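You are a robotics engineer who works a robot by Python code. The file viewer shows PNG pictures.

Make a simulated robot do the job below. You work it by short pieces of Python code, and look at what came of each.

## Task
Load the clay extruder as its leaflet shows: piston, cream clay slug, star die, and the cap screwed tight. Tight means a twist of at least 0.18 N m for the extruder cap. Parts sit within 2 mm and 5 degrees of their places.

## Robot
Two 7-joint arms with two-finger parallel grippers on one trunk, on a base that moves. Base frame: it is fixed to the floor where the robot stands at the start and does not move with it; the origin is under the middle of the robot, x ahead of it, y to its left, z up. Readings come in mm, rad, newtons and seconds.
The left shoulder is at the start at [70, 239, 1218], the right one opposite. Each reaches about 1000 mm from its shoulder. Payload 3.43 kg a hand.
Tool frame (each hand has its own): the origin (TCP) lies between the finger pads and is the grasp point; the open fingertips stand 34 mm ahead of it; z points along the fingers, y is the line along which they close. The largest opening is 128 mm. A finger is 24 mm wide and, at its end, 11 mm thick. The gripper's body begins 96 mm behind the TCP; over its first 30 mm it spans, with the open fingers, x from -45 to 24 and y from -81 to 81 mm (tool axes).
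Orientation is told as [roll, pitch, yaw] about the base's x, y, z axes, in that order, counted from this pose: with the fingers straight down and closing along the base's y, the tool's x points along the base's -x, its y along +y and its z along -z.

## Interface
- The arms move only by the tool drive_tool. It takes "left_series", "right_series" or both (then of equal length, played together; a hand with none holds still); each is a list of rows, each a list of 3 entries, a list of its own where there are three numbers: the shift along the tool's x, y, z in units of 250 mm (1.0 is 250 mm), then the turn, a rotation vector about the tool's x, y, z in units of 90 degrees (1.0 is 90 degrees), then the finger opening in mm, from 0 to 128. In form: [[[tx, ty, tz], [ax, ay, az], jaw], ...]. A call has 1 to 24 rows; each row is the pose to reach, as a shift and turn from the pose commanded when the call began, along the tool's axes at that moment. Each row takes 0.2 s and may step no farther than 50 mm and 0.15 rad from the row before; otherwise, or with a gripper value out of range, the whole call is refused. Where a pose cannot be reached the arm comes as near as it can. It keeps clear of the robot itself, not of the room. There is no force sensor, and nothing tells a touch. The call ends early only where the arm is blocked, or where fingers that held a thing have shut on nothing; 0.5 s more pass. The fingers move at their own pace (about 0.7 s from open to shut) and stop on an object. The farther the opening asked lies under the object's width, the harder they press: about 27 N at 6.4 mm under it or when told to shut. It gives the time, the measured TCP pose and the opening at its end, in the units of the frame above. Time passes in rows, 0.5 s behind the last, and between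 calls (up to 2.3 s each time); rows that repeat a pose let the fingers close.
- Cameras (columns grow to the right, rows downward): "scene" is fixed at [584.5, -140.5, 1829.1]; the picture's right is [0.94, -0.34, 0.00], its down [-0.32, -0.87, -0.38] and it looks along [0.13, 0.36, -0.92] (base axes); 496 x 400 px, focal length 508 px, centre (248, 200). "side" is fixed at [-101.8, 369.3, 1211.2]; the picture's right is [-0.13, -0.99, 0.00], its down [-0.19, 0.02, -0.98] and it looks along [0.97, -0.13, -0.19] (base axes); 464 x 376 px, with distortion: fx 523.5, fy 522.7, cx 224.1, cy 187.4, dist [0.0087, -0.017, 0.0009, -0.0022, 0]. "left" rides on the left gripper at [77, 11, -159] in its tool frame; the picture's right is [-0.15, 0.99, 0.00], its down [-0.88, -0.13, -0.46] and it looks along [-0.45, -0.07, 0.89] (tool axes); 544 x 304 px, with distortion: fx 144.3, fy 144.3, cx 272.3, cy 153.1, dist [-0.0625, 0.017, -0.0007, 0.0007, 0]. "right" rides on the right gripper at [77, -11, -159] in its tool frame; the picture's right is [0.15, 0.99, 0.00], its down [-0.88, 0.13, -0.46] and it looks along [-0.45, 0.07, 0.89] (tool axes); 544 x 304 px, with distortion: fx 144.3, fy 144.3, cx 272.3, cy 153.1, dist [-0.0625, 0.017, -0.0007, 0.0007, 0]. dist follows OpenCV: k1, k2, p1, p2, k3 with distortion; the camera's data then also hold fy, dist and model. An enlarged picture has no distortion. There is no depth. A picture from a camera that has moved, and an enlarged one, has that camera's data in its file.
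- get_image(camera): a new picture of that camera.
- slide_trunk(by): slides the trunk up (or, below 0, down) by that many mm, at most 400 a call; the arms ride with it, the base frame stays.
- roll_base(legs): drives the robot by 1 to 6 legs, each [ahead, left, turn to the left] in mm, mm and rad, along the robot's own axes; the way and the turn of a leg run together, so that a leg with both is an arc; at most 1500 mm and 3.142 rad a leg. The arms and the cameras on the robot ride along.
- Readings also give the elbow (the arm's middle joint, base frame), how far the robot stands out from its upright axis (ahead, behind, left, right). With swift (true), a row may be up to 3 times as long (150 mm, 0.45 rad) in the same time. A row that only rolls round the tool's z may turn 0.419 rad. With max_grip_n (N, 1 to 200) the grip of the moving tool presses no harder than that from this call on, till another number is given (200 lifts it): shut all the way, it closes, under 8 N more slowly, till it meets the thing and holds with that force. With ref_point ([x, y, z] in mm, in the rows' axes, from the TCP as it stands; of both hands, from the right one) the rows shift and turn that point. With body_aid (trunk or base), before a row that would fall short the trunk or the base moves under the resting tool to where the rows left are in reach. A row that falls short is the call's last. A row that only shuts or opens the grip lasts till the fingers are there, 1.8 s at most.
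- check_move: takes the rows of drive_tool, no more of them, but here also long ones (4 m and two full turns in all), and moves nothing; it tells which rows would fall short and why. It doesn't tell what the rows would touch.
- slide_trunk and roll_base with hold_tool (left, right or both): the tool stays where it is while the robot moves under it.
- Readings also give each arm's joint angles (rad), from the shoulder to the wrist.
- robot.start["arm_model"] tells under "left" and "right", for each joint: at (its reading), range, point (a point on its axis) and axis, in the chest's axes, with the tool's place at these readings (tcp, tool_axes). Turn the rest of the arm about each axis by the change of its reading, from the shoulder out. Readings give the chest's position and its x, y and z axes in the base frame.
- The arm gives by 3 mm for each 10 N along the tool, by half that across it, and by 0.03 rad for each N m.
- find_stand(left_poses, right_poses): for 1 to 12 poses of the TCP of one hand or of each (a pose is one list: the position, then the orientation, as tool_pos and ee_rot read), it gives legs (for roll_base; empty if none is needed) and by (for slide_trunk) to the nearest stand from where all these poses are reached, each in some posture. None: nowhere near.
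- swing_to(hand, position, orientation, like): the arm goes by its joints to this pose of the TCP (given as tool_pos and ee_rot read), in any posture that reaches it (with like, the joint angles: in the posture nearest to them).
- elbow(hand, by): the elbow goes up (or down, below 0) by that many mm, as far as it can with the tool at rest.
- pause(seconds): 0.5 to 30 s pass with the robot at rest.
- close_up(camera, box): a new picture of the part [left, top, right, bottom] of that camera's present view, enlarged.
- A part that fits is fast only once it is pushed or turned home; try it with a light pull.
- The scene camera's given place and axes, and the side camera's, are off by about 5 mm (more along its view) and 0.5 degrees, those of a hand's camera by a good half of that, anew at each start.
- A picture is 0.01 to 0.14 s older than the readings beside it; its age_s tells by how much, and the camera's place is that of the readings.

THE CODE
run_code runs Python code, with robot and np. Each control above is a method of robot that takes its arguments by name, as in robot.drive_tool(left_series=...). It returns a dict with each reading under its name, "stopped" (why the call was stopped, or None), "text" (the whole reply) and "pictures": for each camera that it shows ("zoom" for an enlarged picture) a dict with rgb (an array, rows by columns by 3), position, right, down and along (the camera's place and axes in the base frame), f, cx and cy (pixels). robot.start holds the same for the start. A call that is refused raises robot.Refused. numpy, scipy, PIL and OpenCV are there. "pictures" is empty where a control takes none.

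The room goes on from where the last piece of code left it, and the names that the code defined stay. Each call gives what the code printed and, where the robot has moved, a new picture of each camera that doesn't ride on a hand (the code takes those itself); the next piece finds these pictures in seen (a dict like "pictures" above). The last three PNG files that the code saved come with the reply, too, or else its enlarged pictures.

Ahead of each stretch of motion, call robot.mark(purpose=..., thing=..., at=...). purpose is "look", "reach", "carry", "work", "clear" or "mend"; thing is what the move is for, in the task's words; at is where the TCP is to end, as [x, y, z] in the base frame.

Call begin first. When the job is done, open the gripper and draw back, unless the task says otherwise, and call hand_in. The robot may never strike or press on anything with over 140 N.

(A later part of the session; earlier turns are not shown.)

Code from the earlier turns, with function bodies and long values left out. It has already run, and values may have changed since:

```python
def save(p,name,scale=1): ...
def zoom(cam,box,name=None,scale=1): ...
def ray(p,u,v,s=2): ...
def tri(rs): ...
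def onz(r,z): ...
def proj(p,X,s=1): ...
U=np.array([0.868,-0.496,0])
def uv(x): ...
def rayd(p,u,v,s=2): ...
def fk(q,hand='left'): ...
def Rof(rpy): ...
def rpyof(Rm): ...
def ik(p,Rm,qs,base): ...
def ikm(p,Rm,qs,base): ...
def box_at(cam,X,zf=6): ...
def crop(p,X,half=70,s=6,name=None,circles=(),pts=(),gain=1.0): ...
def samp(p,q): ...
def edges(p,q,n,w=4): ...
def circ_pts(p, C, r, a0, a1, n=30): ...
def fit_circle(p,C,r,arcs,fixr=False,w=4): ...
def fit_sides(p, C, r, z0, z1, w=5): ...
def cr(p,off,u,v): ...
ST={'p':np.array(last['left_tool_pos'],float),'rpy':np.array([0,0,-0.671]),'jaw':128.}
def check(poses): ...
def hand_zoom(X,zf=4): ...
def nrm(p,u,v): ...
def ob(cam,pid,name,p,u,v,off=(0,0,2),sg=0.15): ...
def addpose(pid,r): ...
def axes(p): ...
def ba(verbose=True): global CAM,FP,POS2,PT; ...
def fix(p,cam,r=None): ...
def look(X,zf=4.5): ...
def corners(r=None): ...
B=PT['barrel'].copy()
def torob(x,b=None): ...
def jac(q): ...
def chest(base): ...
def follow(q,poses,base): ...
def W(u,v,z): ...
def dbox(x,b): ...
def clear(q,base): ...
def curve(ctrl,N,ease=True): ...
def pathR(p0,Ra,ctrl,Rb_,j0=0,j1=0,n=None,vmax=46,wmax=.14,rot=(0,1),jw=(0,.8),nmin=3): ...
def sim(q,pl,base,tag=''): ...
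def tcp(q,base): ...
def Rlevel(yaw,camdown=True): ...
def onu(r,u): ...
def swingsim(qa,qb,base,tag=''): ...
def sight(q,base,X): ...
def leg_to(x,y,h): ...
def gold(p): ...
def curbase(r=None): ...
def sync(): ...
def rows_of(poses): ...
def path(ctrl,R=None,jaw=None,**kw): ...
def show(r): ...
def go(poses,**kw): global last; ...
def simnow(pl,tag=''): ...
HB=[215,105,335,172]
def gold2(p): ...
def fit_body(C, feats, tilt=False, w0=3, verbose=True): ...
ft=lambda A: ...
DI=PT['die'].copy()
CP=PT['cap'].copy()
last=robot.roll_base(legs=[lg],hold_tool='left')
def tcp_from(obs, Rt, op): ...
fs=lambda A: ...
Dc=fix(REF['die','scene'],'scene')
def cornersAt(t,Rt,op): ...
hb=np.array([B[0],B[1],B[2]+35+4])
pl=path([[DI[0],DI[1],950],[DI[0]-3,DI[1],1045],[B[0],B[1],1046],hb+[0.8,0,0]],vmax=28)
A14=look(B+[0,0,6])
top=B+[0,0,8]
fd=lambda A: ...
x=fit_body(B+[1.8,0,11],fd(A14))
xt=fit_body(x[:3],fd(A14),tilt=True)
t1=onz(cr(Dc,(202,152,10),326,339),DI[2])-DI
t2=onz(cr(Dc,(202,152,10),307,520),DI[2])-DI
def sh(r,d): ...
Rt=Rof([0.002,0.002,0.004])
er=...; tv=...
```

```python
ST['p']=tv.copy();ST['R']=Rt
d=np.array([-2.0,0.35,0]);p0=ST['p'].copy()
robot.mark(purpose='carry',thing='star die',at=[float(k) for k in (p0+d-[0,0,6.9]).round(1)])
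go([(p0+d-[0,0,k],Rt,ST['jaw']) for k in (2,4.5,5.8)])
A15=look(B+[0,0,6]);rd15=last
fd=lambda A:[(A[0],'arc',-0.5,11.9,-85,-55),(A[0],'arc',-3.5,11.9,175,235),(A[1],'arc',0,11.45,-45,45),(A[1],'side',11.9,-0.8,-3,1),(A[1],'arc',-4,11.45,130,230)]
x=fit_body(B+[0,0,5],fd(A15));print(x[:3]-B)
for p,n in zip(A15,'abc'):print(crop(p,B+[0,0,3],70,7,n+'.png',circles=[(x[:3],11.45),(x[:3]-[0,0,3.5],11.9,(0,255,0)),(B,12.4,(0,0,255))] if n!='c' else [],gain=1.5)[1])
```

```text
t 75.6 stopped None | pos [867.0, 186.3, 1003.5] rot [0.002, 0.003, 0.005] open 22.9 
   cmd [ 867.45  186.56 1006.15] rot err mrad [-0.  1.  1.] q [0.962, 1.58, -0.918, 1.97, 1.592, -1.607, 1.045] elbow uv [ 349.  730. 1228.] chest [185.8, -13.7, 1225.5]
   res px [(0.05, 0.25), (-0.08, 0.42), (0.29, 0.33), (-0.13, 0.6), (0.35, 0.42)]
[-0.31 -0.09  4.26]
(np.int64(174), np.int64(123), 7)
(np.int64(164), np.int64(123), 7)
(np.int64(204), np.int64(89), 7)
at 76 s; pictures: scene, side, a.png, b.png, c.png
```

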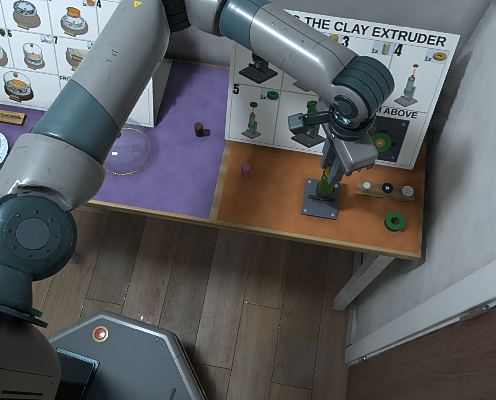

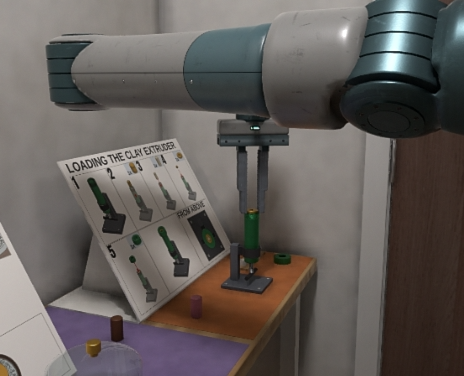

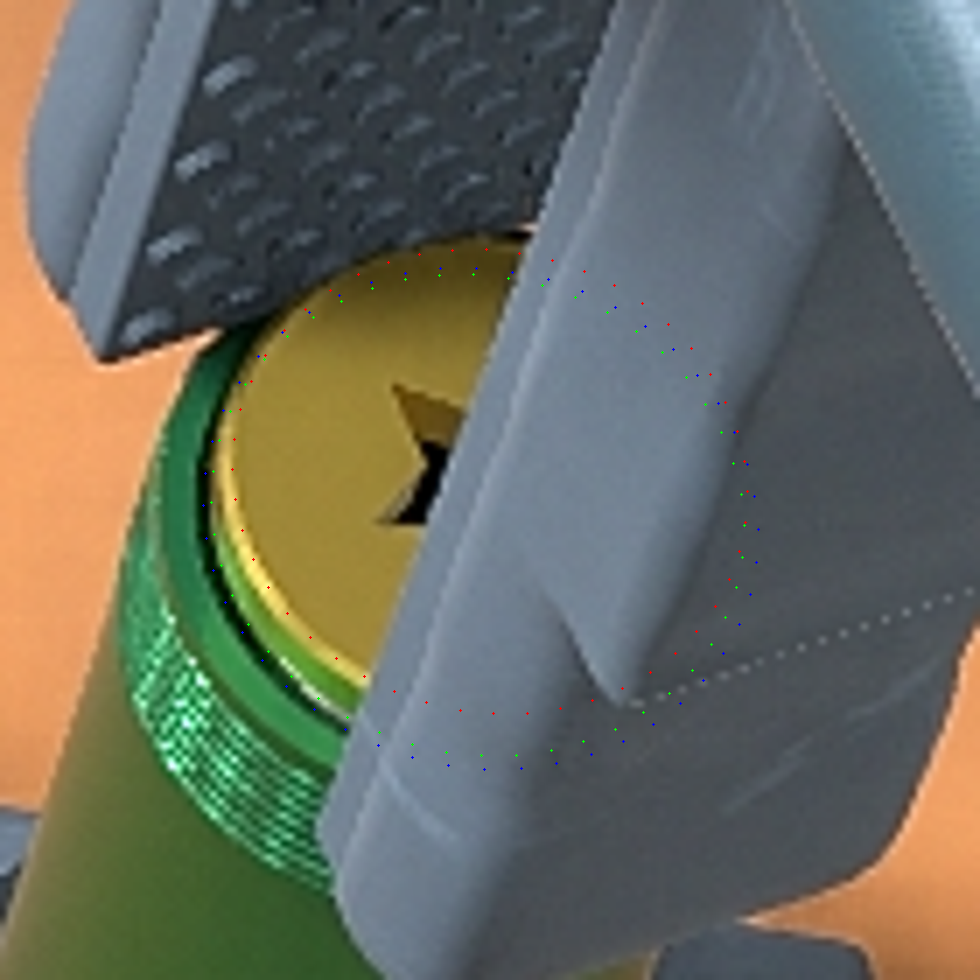

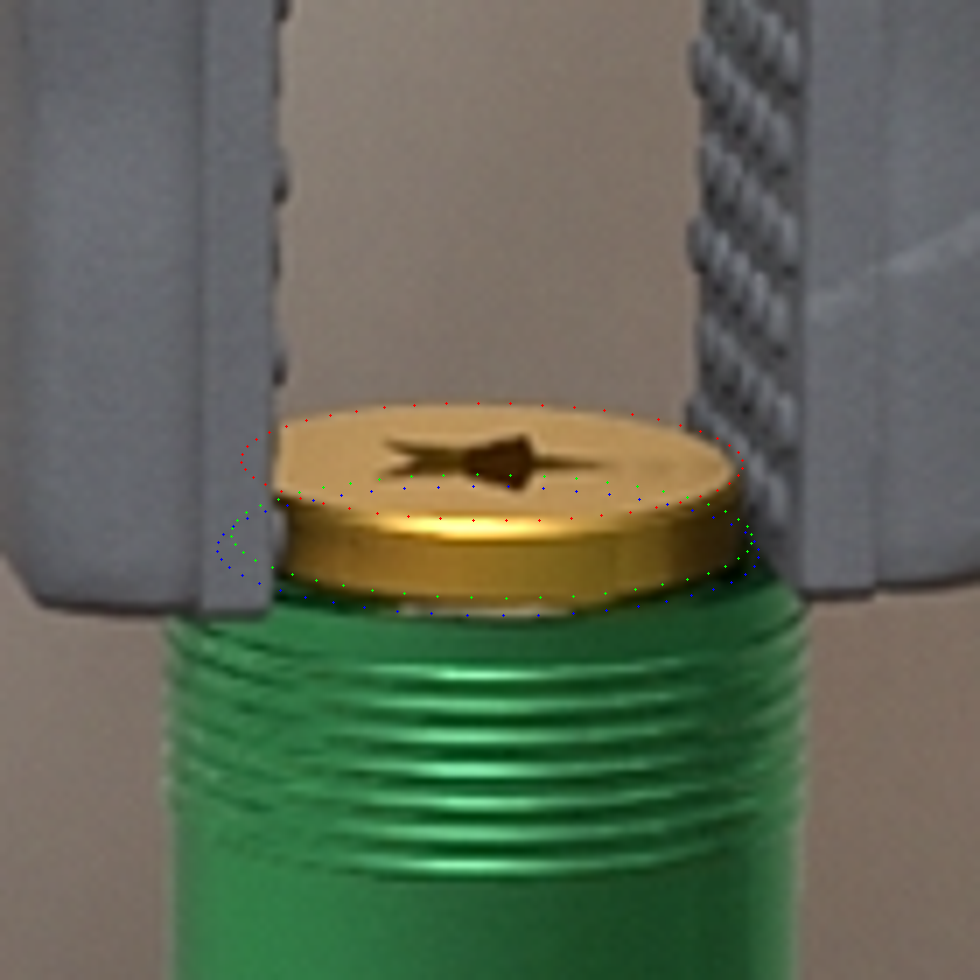

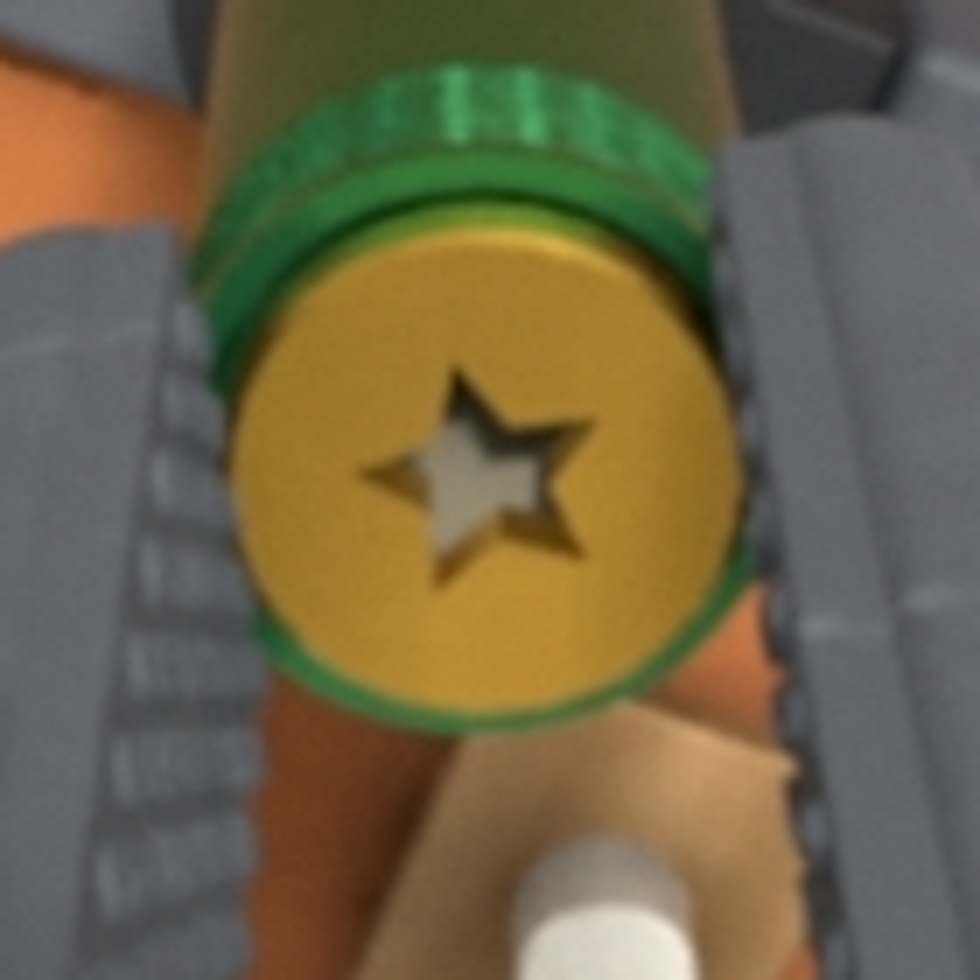

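```python
p1=ST['p']+[0.1,0,-0.5]
go([(p1,Rt,ST['jaw']),(p1,Rt,ST['jaw']),(p1,Rt,27.5)])
A16=look(B+[0,0,6]);rd16=last
top=B+[0,0,1]
for p,n in zip(A16,'abc'):print(crop(p,B+[0,0,3],70,7,n+'.png',circles=[(top,11.45)] if n!='c' else [],gain=1.5)[1])
```

```text
t 77.0 stopped None | pos [866.3, 186.6, 1002.9] rot [-0.002, 0.002, 0.001] open 29.1 
   cmd [ 867.55  186.56 1005.65] rot err mrad [-4.   -0.01 -2.99] q [0.958, 1.583, -0.92, 1.97, 1.592, -1.599, 1.042] elbow uv [ 349.  729. 1227.] chest [185.7, -13.5, 1224.3]
(np.int64(174), np.int64(123), 7)
(np.int64(164), np.int64(123), 7)
(np.int64(202), np.int64(87), 7)
at 77 s; pictures: scene, side, a.png, b.png, c.png
```

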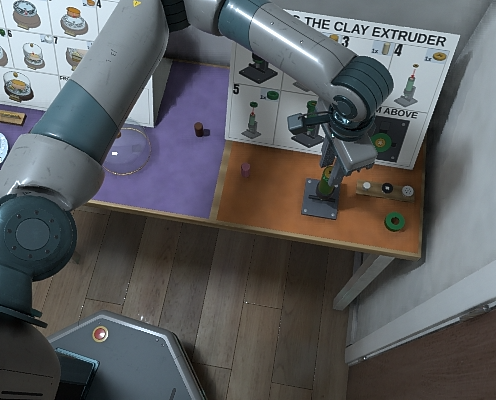

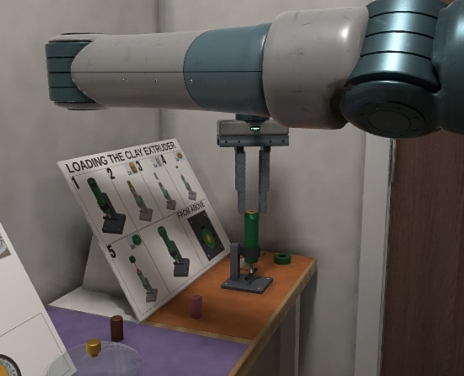

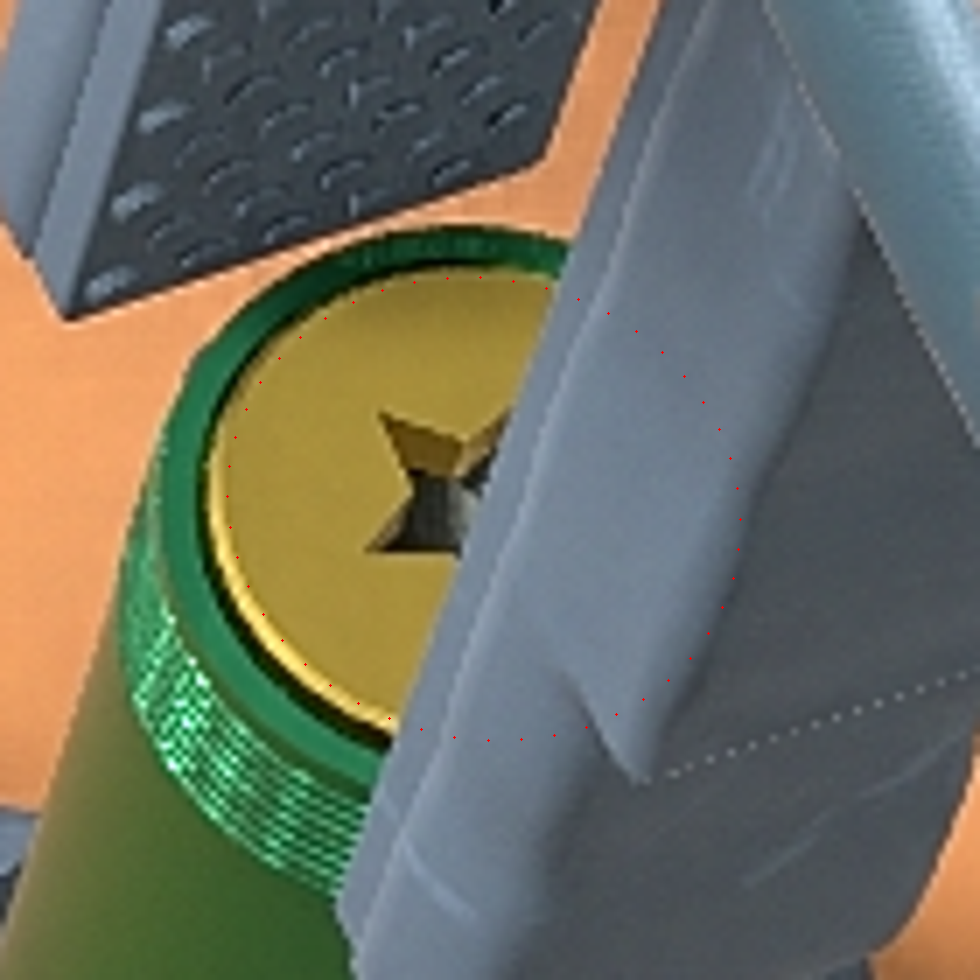

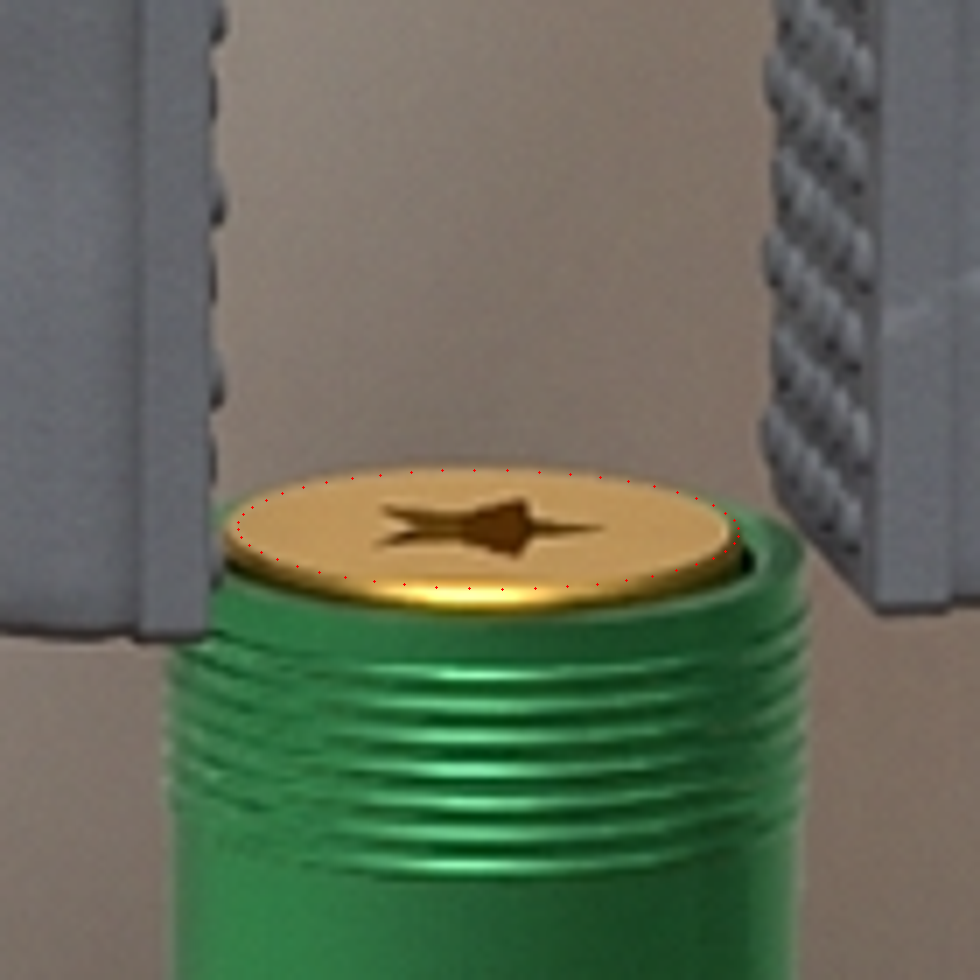

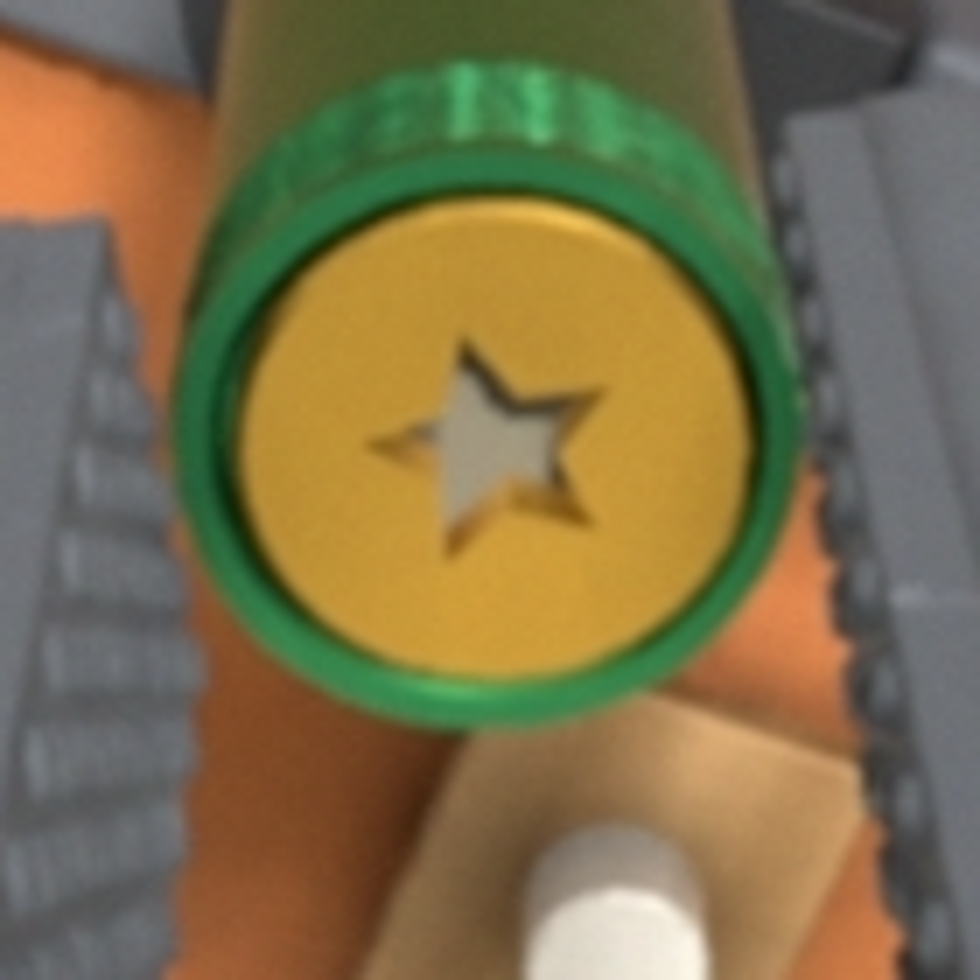

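```python
Sx=fix(seen['scene'],'scene');Dx=fix(seen['side'],'side')
def vline(r1,r2):
    A=np.array([r1[1][:2],-r2[1][:2]]).T;t=np.linalg.solve(A,(r2[0]-r1[0])[:2]);return r1[0]+t[0]*r1[1]
print('frame outer edge',uv(vline(ray(Sx,490,277,1),rayd(Dx,360,260,1))),'hinge',uv(tri([ray(Sx,473,315,1),rayd(Dx,394,160,1)])[0]),'skirting',uv(onz(ray(Sx,352,260,1),0)),'table end',uv(onz(ray(Sx,421,258,1),821)))
z=zoom('scene',[335,240,418,350],'a.png',2);Zw=fix(z,'scene')
YC=-0.47;hc=CP+[0,0,34+10]
pl=path([ST['p']+[0,0,40],[CP[0]-8,CP[1]+4,1045],[CP[0],CP[1],950],hc],R=Rof([0,0,YC]),jaw=58,vmax=34,jw=(0,.4),rot=(.08,.55));q=simnow(pl)
base=curbase();g=CP+[0,0,23];hb=B+[0,0,42]
for yw in (1.2,1.6,1.8):
    q2=sim(q,pathR(hc,Rof([0,0,YC]),[g+[0,0,90],g+[-25,12,190],hb+[0,0,40],hb],Rof([0,0,yw]),rot=(.5,.97),wmax=.14),base,'carry %.1f'%yw);print(sight(q2,base,B))
Q=follow(q2,[(hb-[0,0,15],Rof([0,0,1.8-a]),0) for a in np.arange(0.3,5.8,.3)],base);print(Q[::3],[clear(k,base) for k in Q[::3]])
```

```text
frame outer edge [ 916.51  415.69 1055.79] hinge [ 891.55  352.34 1054.11] skirting [874.24 732.83   0.  ] table end [879.98 507.25 821.  ]
    12 q [ 0.95  1.13 -0.94  1.43  1.32 -1.59  0.4 ] err 0.0 margin 0.16 j6 (13, 'fore', 'side') elbow [ 492.  659. 1117.]
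   carry 1.2 28 q [ 0.96  1.57 -0.88  1.96  1.6  -1.64  2.23] err 0.1 margin 0.16 j6 (13, 'fore', 'side') elbow [ 353.  730. 1225.]
[(8, 'cam'), (86, 'up')]
   carry 1.6 34 q [ 0.95  1.57 -0.88  1.96  1.6  -1.64  2.63] err 0.1 margin 0.16 j6 (13, 'fore', 'side') elbow [ 353.  730. 1225.]
[(29, 'body'), (86, 'up')]
   carry 1.8 37 q [ 0.95  1.57 -0.88  1.96  1.6  -1.64  2.83] err 0.1 margin 0.16 j6 (13, 'fore', 'side') elbow [ 353.  730. 1225.]
[(19, 'body'), (86, 'up')]
[[ 0.93  1.57 -0.9   1.96  1.59 -1.6   2.53]
 [ 0.93  1.57 -0.9   1.96  1.59 -1.6   1.63]
 [ 0.93  1.57 -0.9   1.96  1.59 -1.6   0.73]
 [ 0.93  1.57 -0.9   1.96  1.59 -1.6  -0.17]
 [ 0.93  1.57 -0.9   1.96  1.59 -1.6  -1.07]
 [ 0.93  1.57 -0.9   1.96  1.59 -1.6  -1.97]
 [ 0.93  1.57 -0.9   1.96  1.59 -1.6  -2.87]] [(83, 'up', 'leafC'), (83, 'up', 'leafC'), (83, 'up', 'leafC'), (83, 'up', 'leafC'), (83, 'up', 'leafC'), (83, 'up', 'leafC'), (83, 'up', 'leafC')]
at 77 s; pictures: a.png
```

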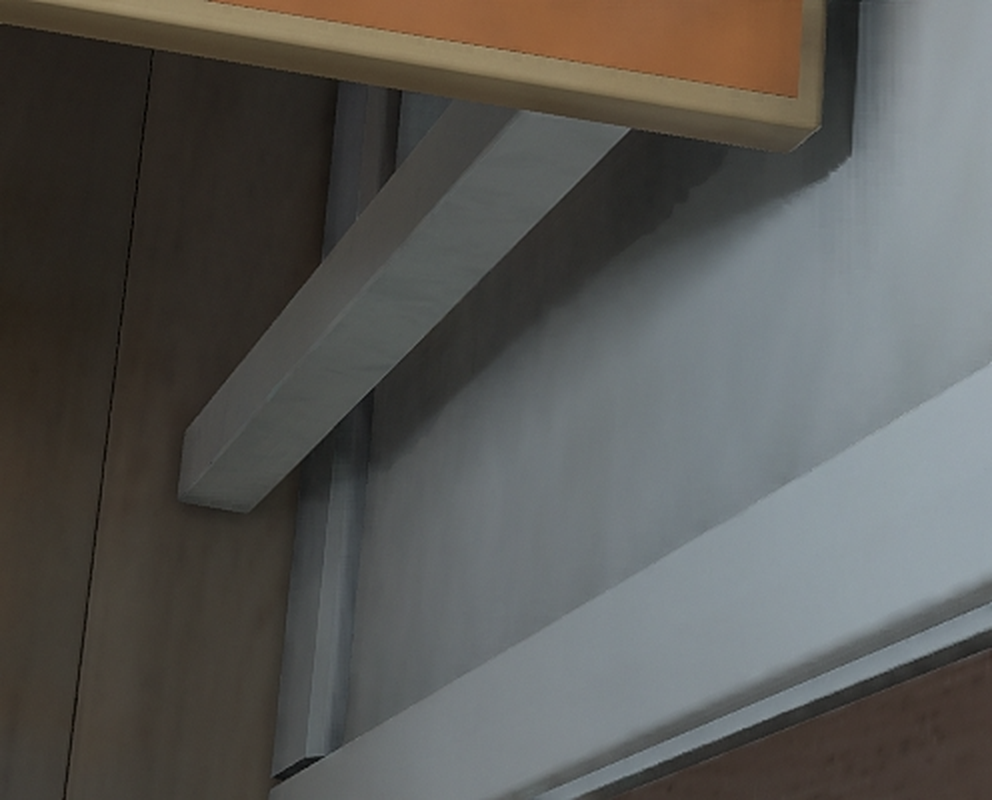

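```python
ST['p']=ST['p']+[0,0,-1.5]
pl=path([ST['p']+[0,0,45],[CP[0]-8,CP[1]+4,1045],[CP[0]-1,CP[1],950],hc-[1,0,0]],R=Rof([0,0,YC]),jaw=58,vmax=32,jw=(0,.3),rot=(.1,.6))
pl[0]=(pl[0][0],pl[0][1],38);pl[1]=(pl[1][0],pl[1][1],max(46,pl[1][2]))
print(np.array([np.r_[p[0],p[2]] for p in pl]).round(1));check(pl)
robot.mark(purpose='reach',thing='extruder cap',at=[float(k) for k in hc.round(1)])
go(pl)
A17=look(CP+[0,0,3],4);rd17=last
for p,n in zip(A17,'abc'):print(crop(p,CP+[0,0,3],125,4,n+'.png',pts=cornersAt(ST['p'],ST['R'],last['left_opening'])[:3],circles=[(CP,19.5),(CP,9)],gain=1.6)[1])
```

```text
[[ 868.2  186.1 1011.9   38. ]
 [ 878.7  178.2 1030.5   46. ]
 [ 902.1  160.6 1039.4   49. ]
 [ 926.8  142.1 1037.6   58. ]
 [ 950.5  124.4 1028.5   58. ]
 [ 971.   109.1 1011.3   58. ]
 [ 984.8   99.1  985.6   58. ]
 [ 991.6   94.2  955.9   58. ]
 [ 994.4   92.3  925.1   58. ]
 [ 995.1   91.8  899.3   58. ]
 [ 995.3   91.7  883.9   58. ]
 [ 995.3   91.7  878.8   58. ]]
every row is in reach
t 80.0 stopped None | pos [994.7, 92.7, 877.8] rot [0.004, 0.0, -0.471] open 57.9 
   cmd [995.26  91.7  878.81] rot err mrad [ 3.57 -1.81 -1.  ] q [0.949, 1.143, -0.96, 1.452, 1.319, -1.573, 0.407] elbow uv [ 487.  660. 1124.] chest [187.4, -13.1, 1225.2]
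(np.int64(118), np.int64(65), 4)
(np.int64(106), np.int64(57), 4)
(np.int64(152), np.int64(36), 4)
at 80 s; pictures: scene, side, a.png, b.png, c.png
```

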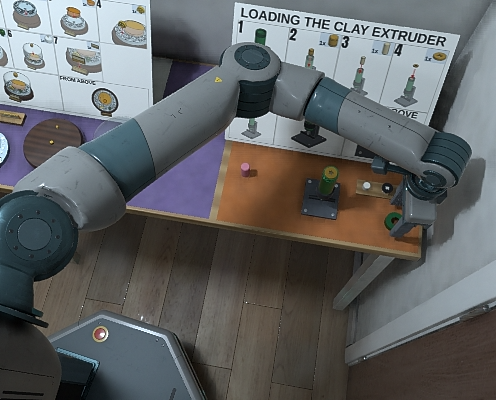

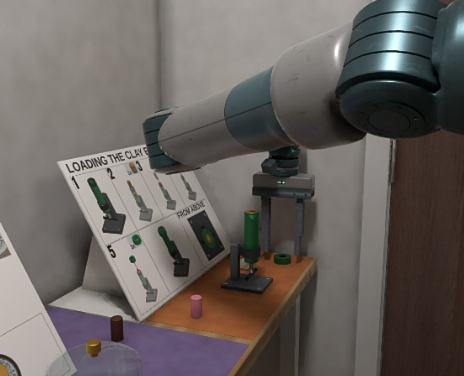

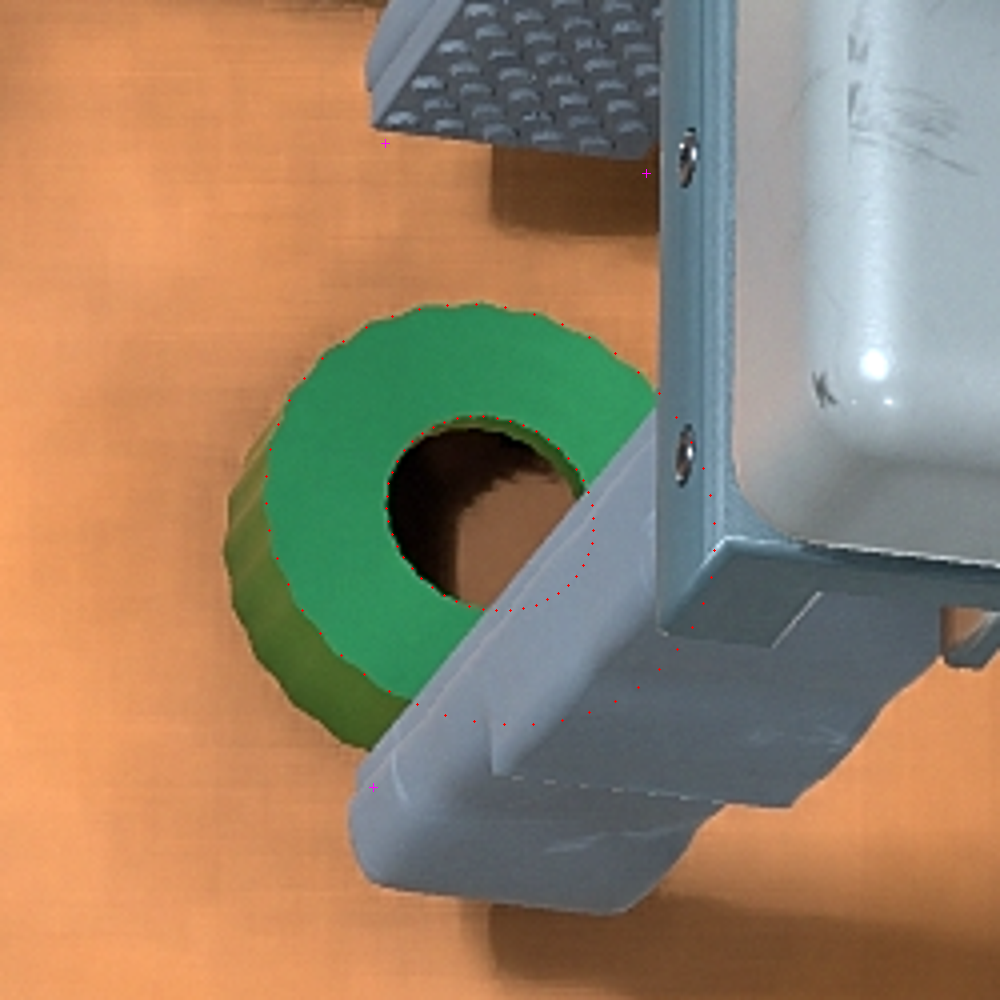

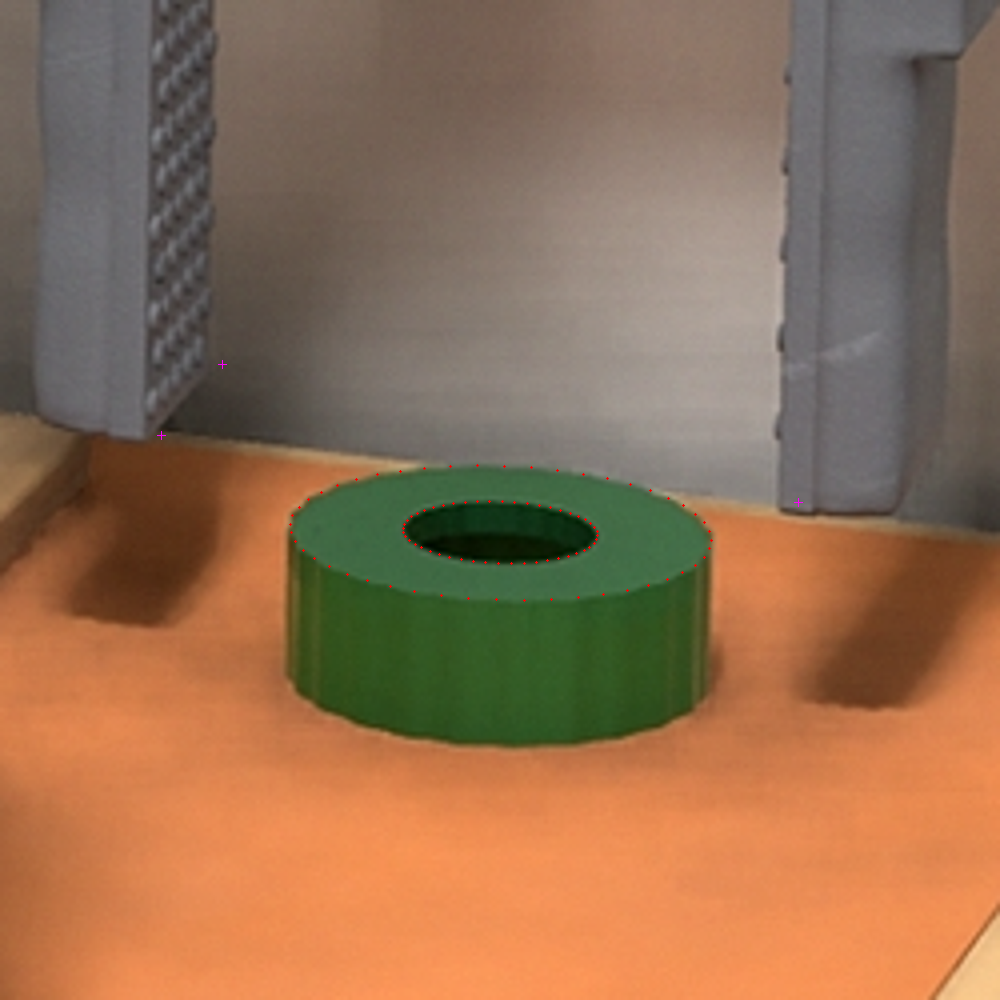

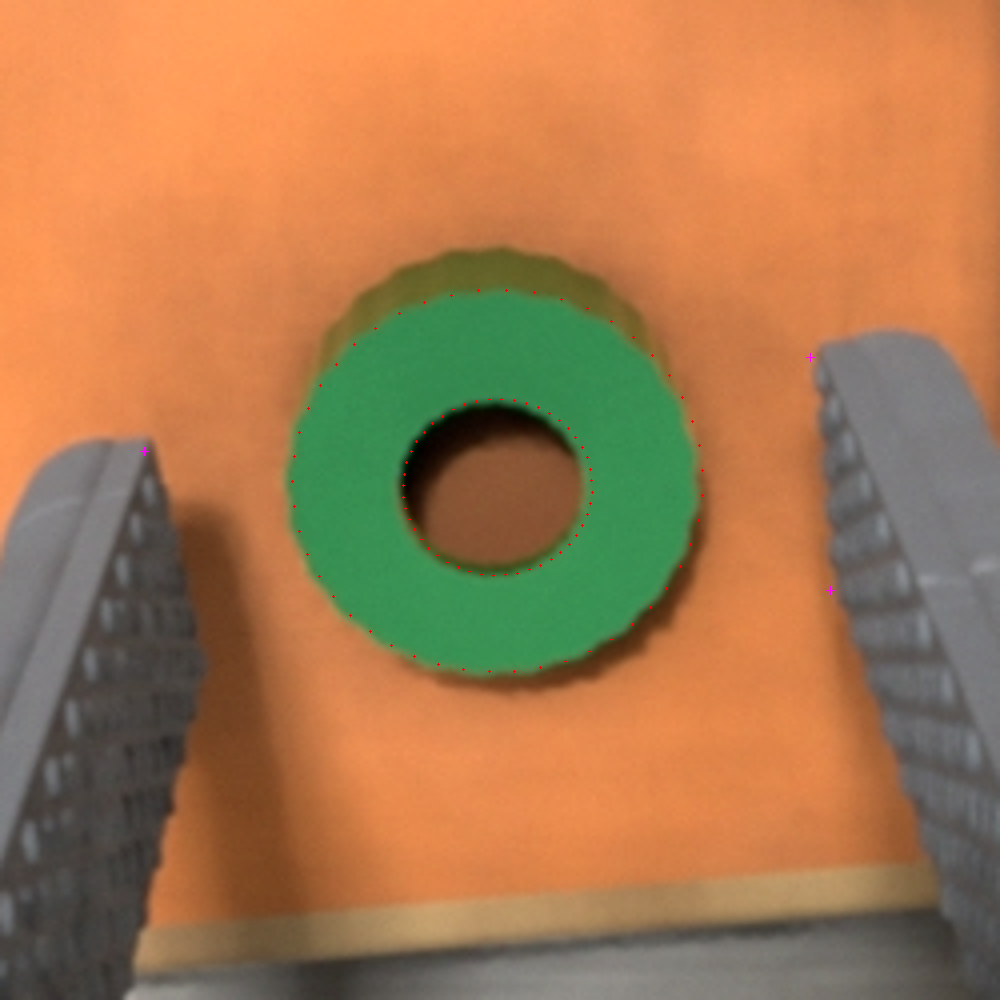

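```python
Rt=Rof([0.004,0.0,-0.471])
tv,er=tcp_from([(cr(A17[0],(118,65,4),372,128),1,1),(cr(A17[0],(118,65,4),641,159),1,-1),(cr(A17[1],(106,57,4),144,440),1,1),(cr(A17[1],(106,57,4),779,512),-1,1)],Rt,last['left_opening']);print(tv,er,tv-last['left_tool_pos'],tv-ST['p'])
def in_tool(p,u,v,z):
    c,Rc=CAM['left'];d=Rc@np.r_[nrm(p,u,v),1];return c+d*(z-c[2])/d[2]
print('cap in tool: fixed cams',Rt.T@(CP-tv),'hand cam',in_tool(A17[2],152+492.5/4,36+484/4,tv[2]-CP[2]))
ST['p']=tv;ST['R']=Rt
g=CP+[0,0,34-11.5];Rg=Rof([0.001,0,YC])
robot.mark(purpose='reach',thing='extruder cap',at=[float(k) for k in g.round(1)])
pl=path([g+[0,0,12],g],R=Rg,jaw=49,n=4)
go(pl+[(g,Rg,43),(g,Rg,0)])
A18=look(CP+[0,0,3],4);rd18=last
for p,n in zip(A18,'abc'):print(crop(p,CP+[0,0,-3],110,4,n+'.png',pts=cornersAt(ST['p'],ST['R'],last['left_opening'])[:3],circles=[(CP,19.5),(CP,9)],gain=1.6)[1])
```

```text
[995.19  93.3  878.24] [np.float64(0.33364578603512424), np.float64(0.3365374280135273), np.float64(0.13356062087268888), np.float64(0.14194050592013147)] [0.49 0.6  0.44] [-0.07  1.59 -0.57]
cap in tool: fixed cams [-1.68 -1.11 43.42] hand cam [-1.45 -0.78 43.43]
t 82.3 stopped None | pos [995.3, 90.4, 856.0] rot [0.002, -0.004, -0.472] open 38.3 
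   cmd [996.26  91.7  857.31] rot err mrad [-0.92 -4.02 -2.  ] q [0.935, 1.131, -0.993, 1.431, 1.314, -1.52, 0.407] elbow uv [ 488.  656. 1119.] chest [187.4, -13.1, 1225.4]
(np.int64(128), np.int64(86), 4)
(np.int64(121), np.int64(88), 4)
(np.int64(162), np.int64(46), 4)
at 82 s; pictures: scene, side, a.png, b.png, c.png
```

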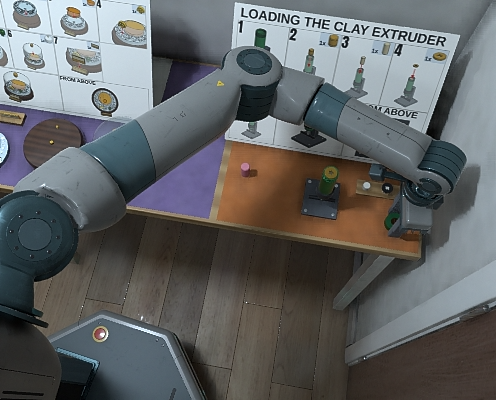

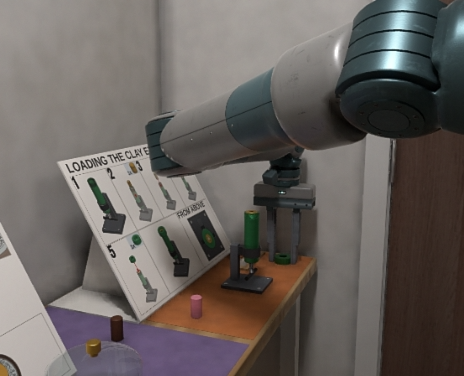

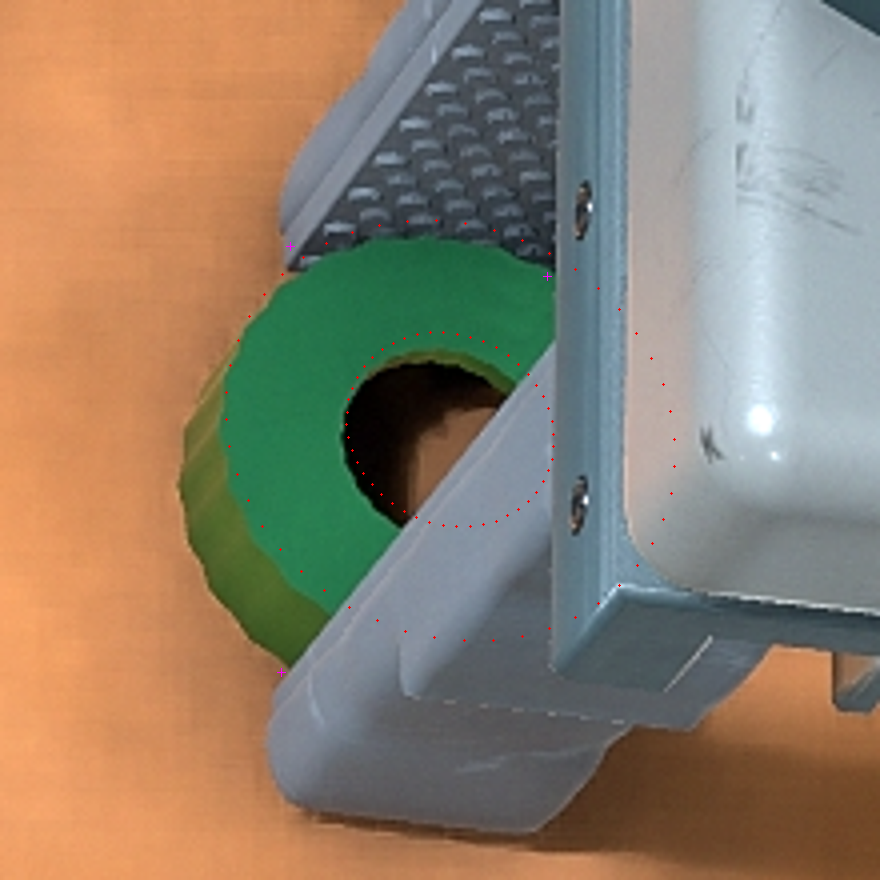

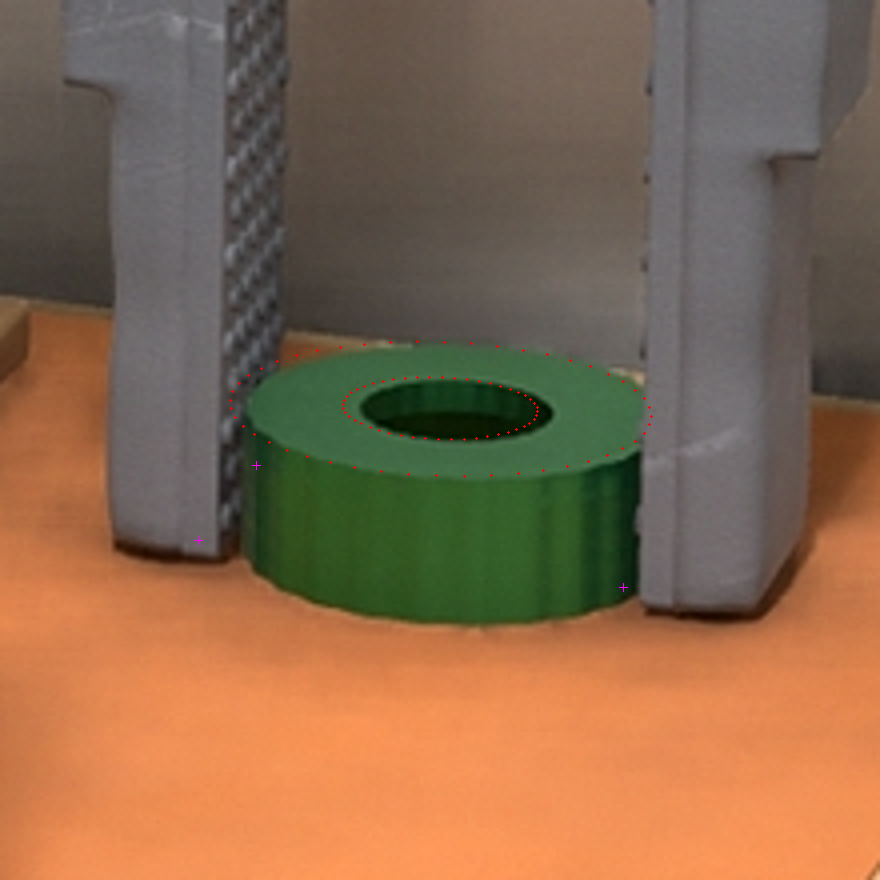

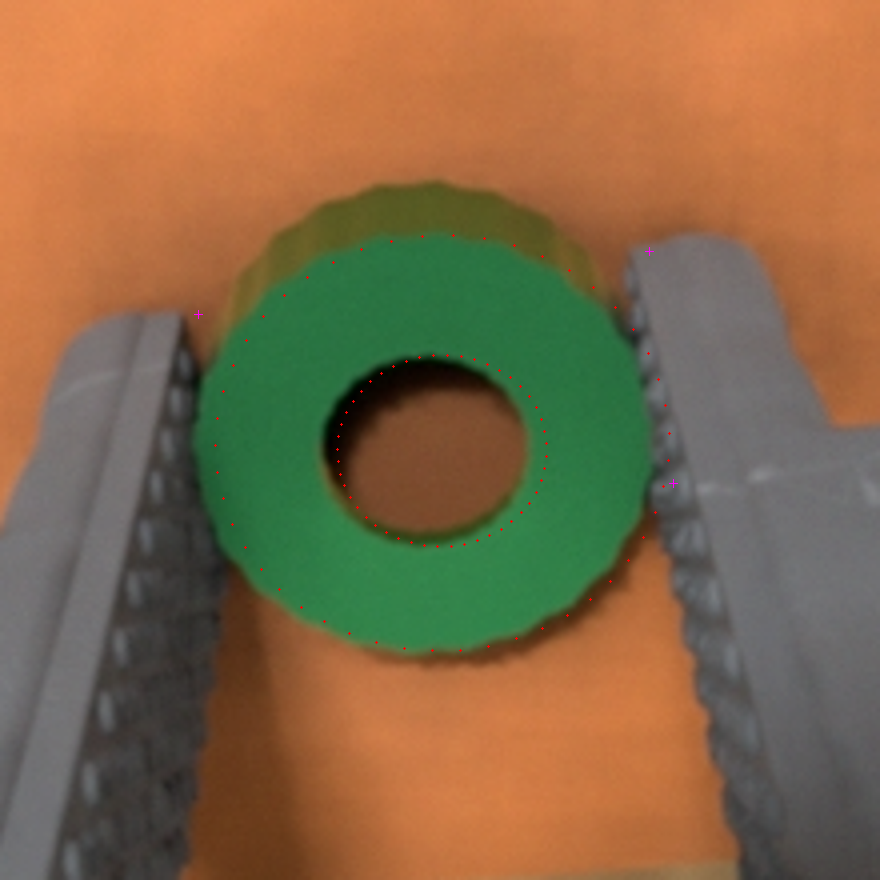

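```python
Rt=Rof([0.002,-0.002,-0.471])
tv,er=tcp_from([(cr(A18[0],(128,86,4),284,270),1,1),(cr(A18[1],(121,88,4),217,559),1,1),(cr(A18[1],(121,88,4),640,606),-1,1)],Rt,last['left_opening']);print(tv,er,tv-last['left_tool_pos'],tv-ST['p'])
xc=fit_body(CP+[-0.9,-1.3,0],[(A18[0],'arc',0,9,-170,-40),(A18[0],'arc',0,19.4,-170,-20),(A18[1],'arc',0,9,60,300)])
print('cap in tool: fixed cams',Rt.T@(xc[:3]-tv),'hand cam',in_tool(A18[2],162+425.5/4,46+450/4,tv[2]-CP[2]))
ST['p']=tv;ST['R']=Rt;g=tv.copy();Y0=1.75
hb=np.array([B[0],B[1],1012])
pl=path([g+[0,0,45],W(735,580,930),W(735,585,1045),[B[0],B[1],1045],hb],R=Rof([0,0,Y0]),rot=(.26,1),n=24)
print(np.array([np.r_[uv(p[0]),rpyof(p[1])[2]] for p in pl]).round(2));simnow(pl)
ext=max(max((p[0]+p[1]@k)@U for k in ([24,81,-96],[24,-81,-96],[-45,81,-96],[-45,-81,-96],[105,11,-150])) for p in pl);print('max u',ext)
assert ext<880 and all(p[0][2]>1011.9 for p in pl if np.linalg.norm((p[0]-B)[:2])<55)
ck=robot.check_move(left_series=rows_of(pl))['text'];print(ck);assert ck.startswith('every')
robot.mark(purpose='carry',thing='extruder cap',at=[float(k) for k in hb.round(1)])
go(pl)
A19=look(B+[0,0,10],4);rd19=last
top=ST['p']-[0,0,tv[2]-CP[2]]
for p,n in zip(A19,'abc'):print(crop(p,B+[0,0,10],100,5,n+'.png',circles=[(top,19.4),(top,9),(B,14.5,(0,0,255))],gain=1.6)[1])
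```

```text
[995.29  90.25 855.8 ] [np.float64(0.021275230635299406), np.float64(0.15241520374487685), np.float64(0.13167254160043487)] [-0.01 -0.15 -0.2 ] [-0.98 -1.46 -1.52]
   res px [(0.25, 0.28), (-0.27, 0.37), (0.15, 0.15)]
cap in tool: fixed cams [ 0.2   0.08 20.89] hand cam [ 0.39  0.17 20.98]
[[ 819.07  572.    859.13   -0.47]
 [ 817.85  572.11  868.88   -0.47]
 [ 813.82  572.49  881.22   -0.47]
 [ 807.26  573.11  892.42   -0.47]
 [ 798.87  573.92  902.31   -0.47]
 [ 789.4   574.85  911.19   -0.47]
 [ 779.46  575.88  919.52   -0.41]
 [ 769.53  576.95  927.86   -0.27]
 [ 760.14  578.03  936.8    -0.13]
 [ 752.04  579.09  946.9     0.01]
 [ 745.63  580.07  958.17    0.15]
 [ 740.56  580.99  970.12    0.29]
 [ 736.31  581.88  982.39    0.43]
 [ 732.3   582.8   994.73    0.57]
 [ 727.84  583.79 1006.91    0.7 ]
 [ 722.01  584.93 1018.48    0.84]
 [ 713.73  586.28 1028.36    0.98]
 [ 702.88  587.8  1035.29    1.12]
 [ 690.46  589.4  1038.65    1.26]
 [ 677.7   590.96 1037.41    1.4 ]
 [ 667.18  592.19 1030.18    1.54]
 [ 662.63  592.71 1020.5     1.66]
 [ 661.74  592.81 1014.12    1.73]
 [ 661.69  592.81 1012.      1.75]]
    24 q [ 0.96  1.57 -0.89  1.96  1.6  -1.64  2.78] err 0.1 margin 0.22 j7 (13, 'fore', 'side') elbow [ 354.  730. 1225.]
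max u 867.7158542698953
every row is in reach
t 87.5 stopped None | pos [870.3, 186.5, 1012.6] rot [0.009, 0.003, 1.752] open 38.3 
   cmd [ 868.87  186.47 1012.  ] rot err mrad [-4.56  8.32  1.99] q [0.895, 1.578, -0.829, 1.955, 1.606, -1.627, 2.78] elbow uv [ 350.  730. 1230.] chest [186.8, -13.5, 1227.0]
(np.int64(145), np.int64(89), 5)
(np.int64(134), np.int64(83), 5)
(np.int64(180), np.int64(60), 5)
at 87 s; pictures: scene, side, a.png, b.png, c.png
```

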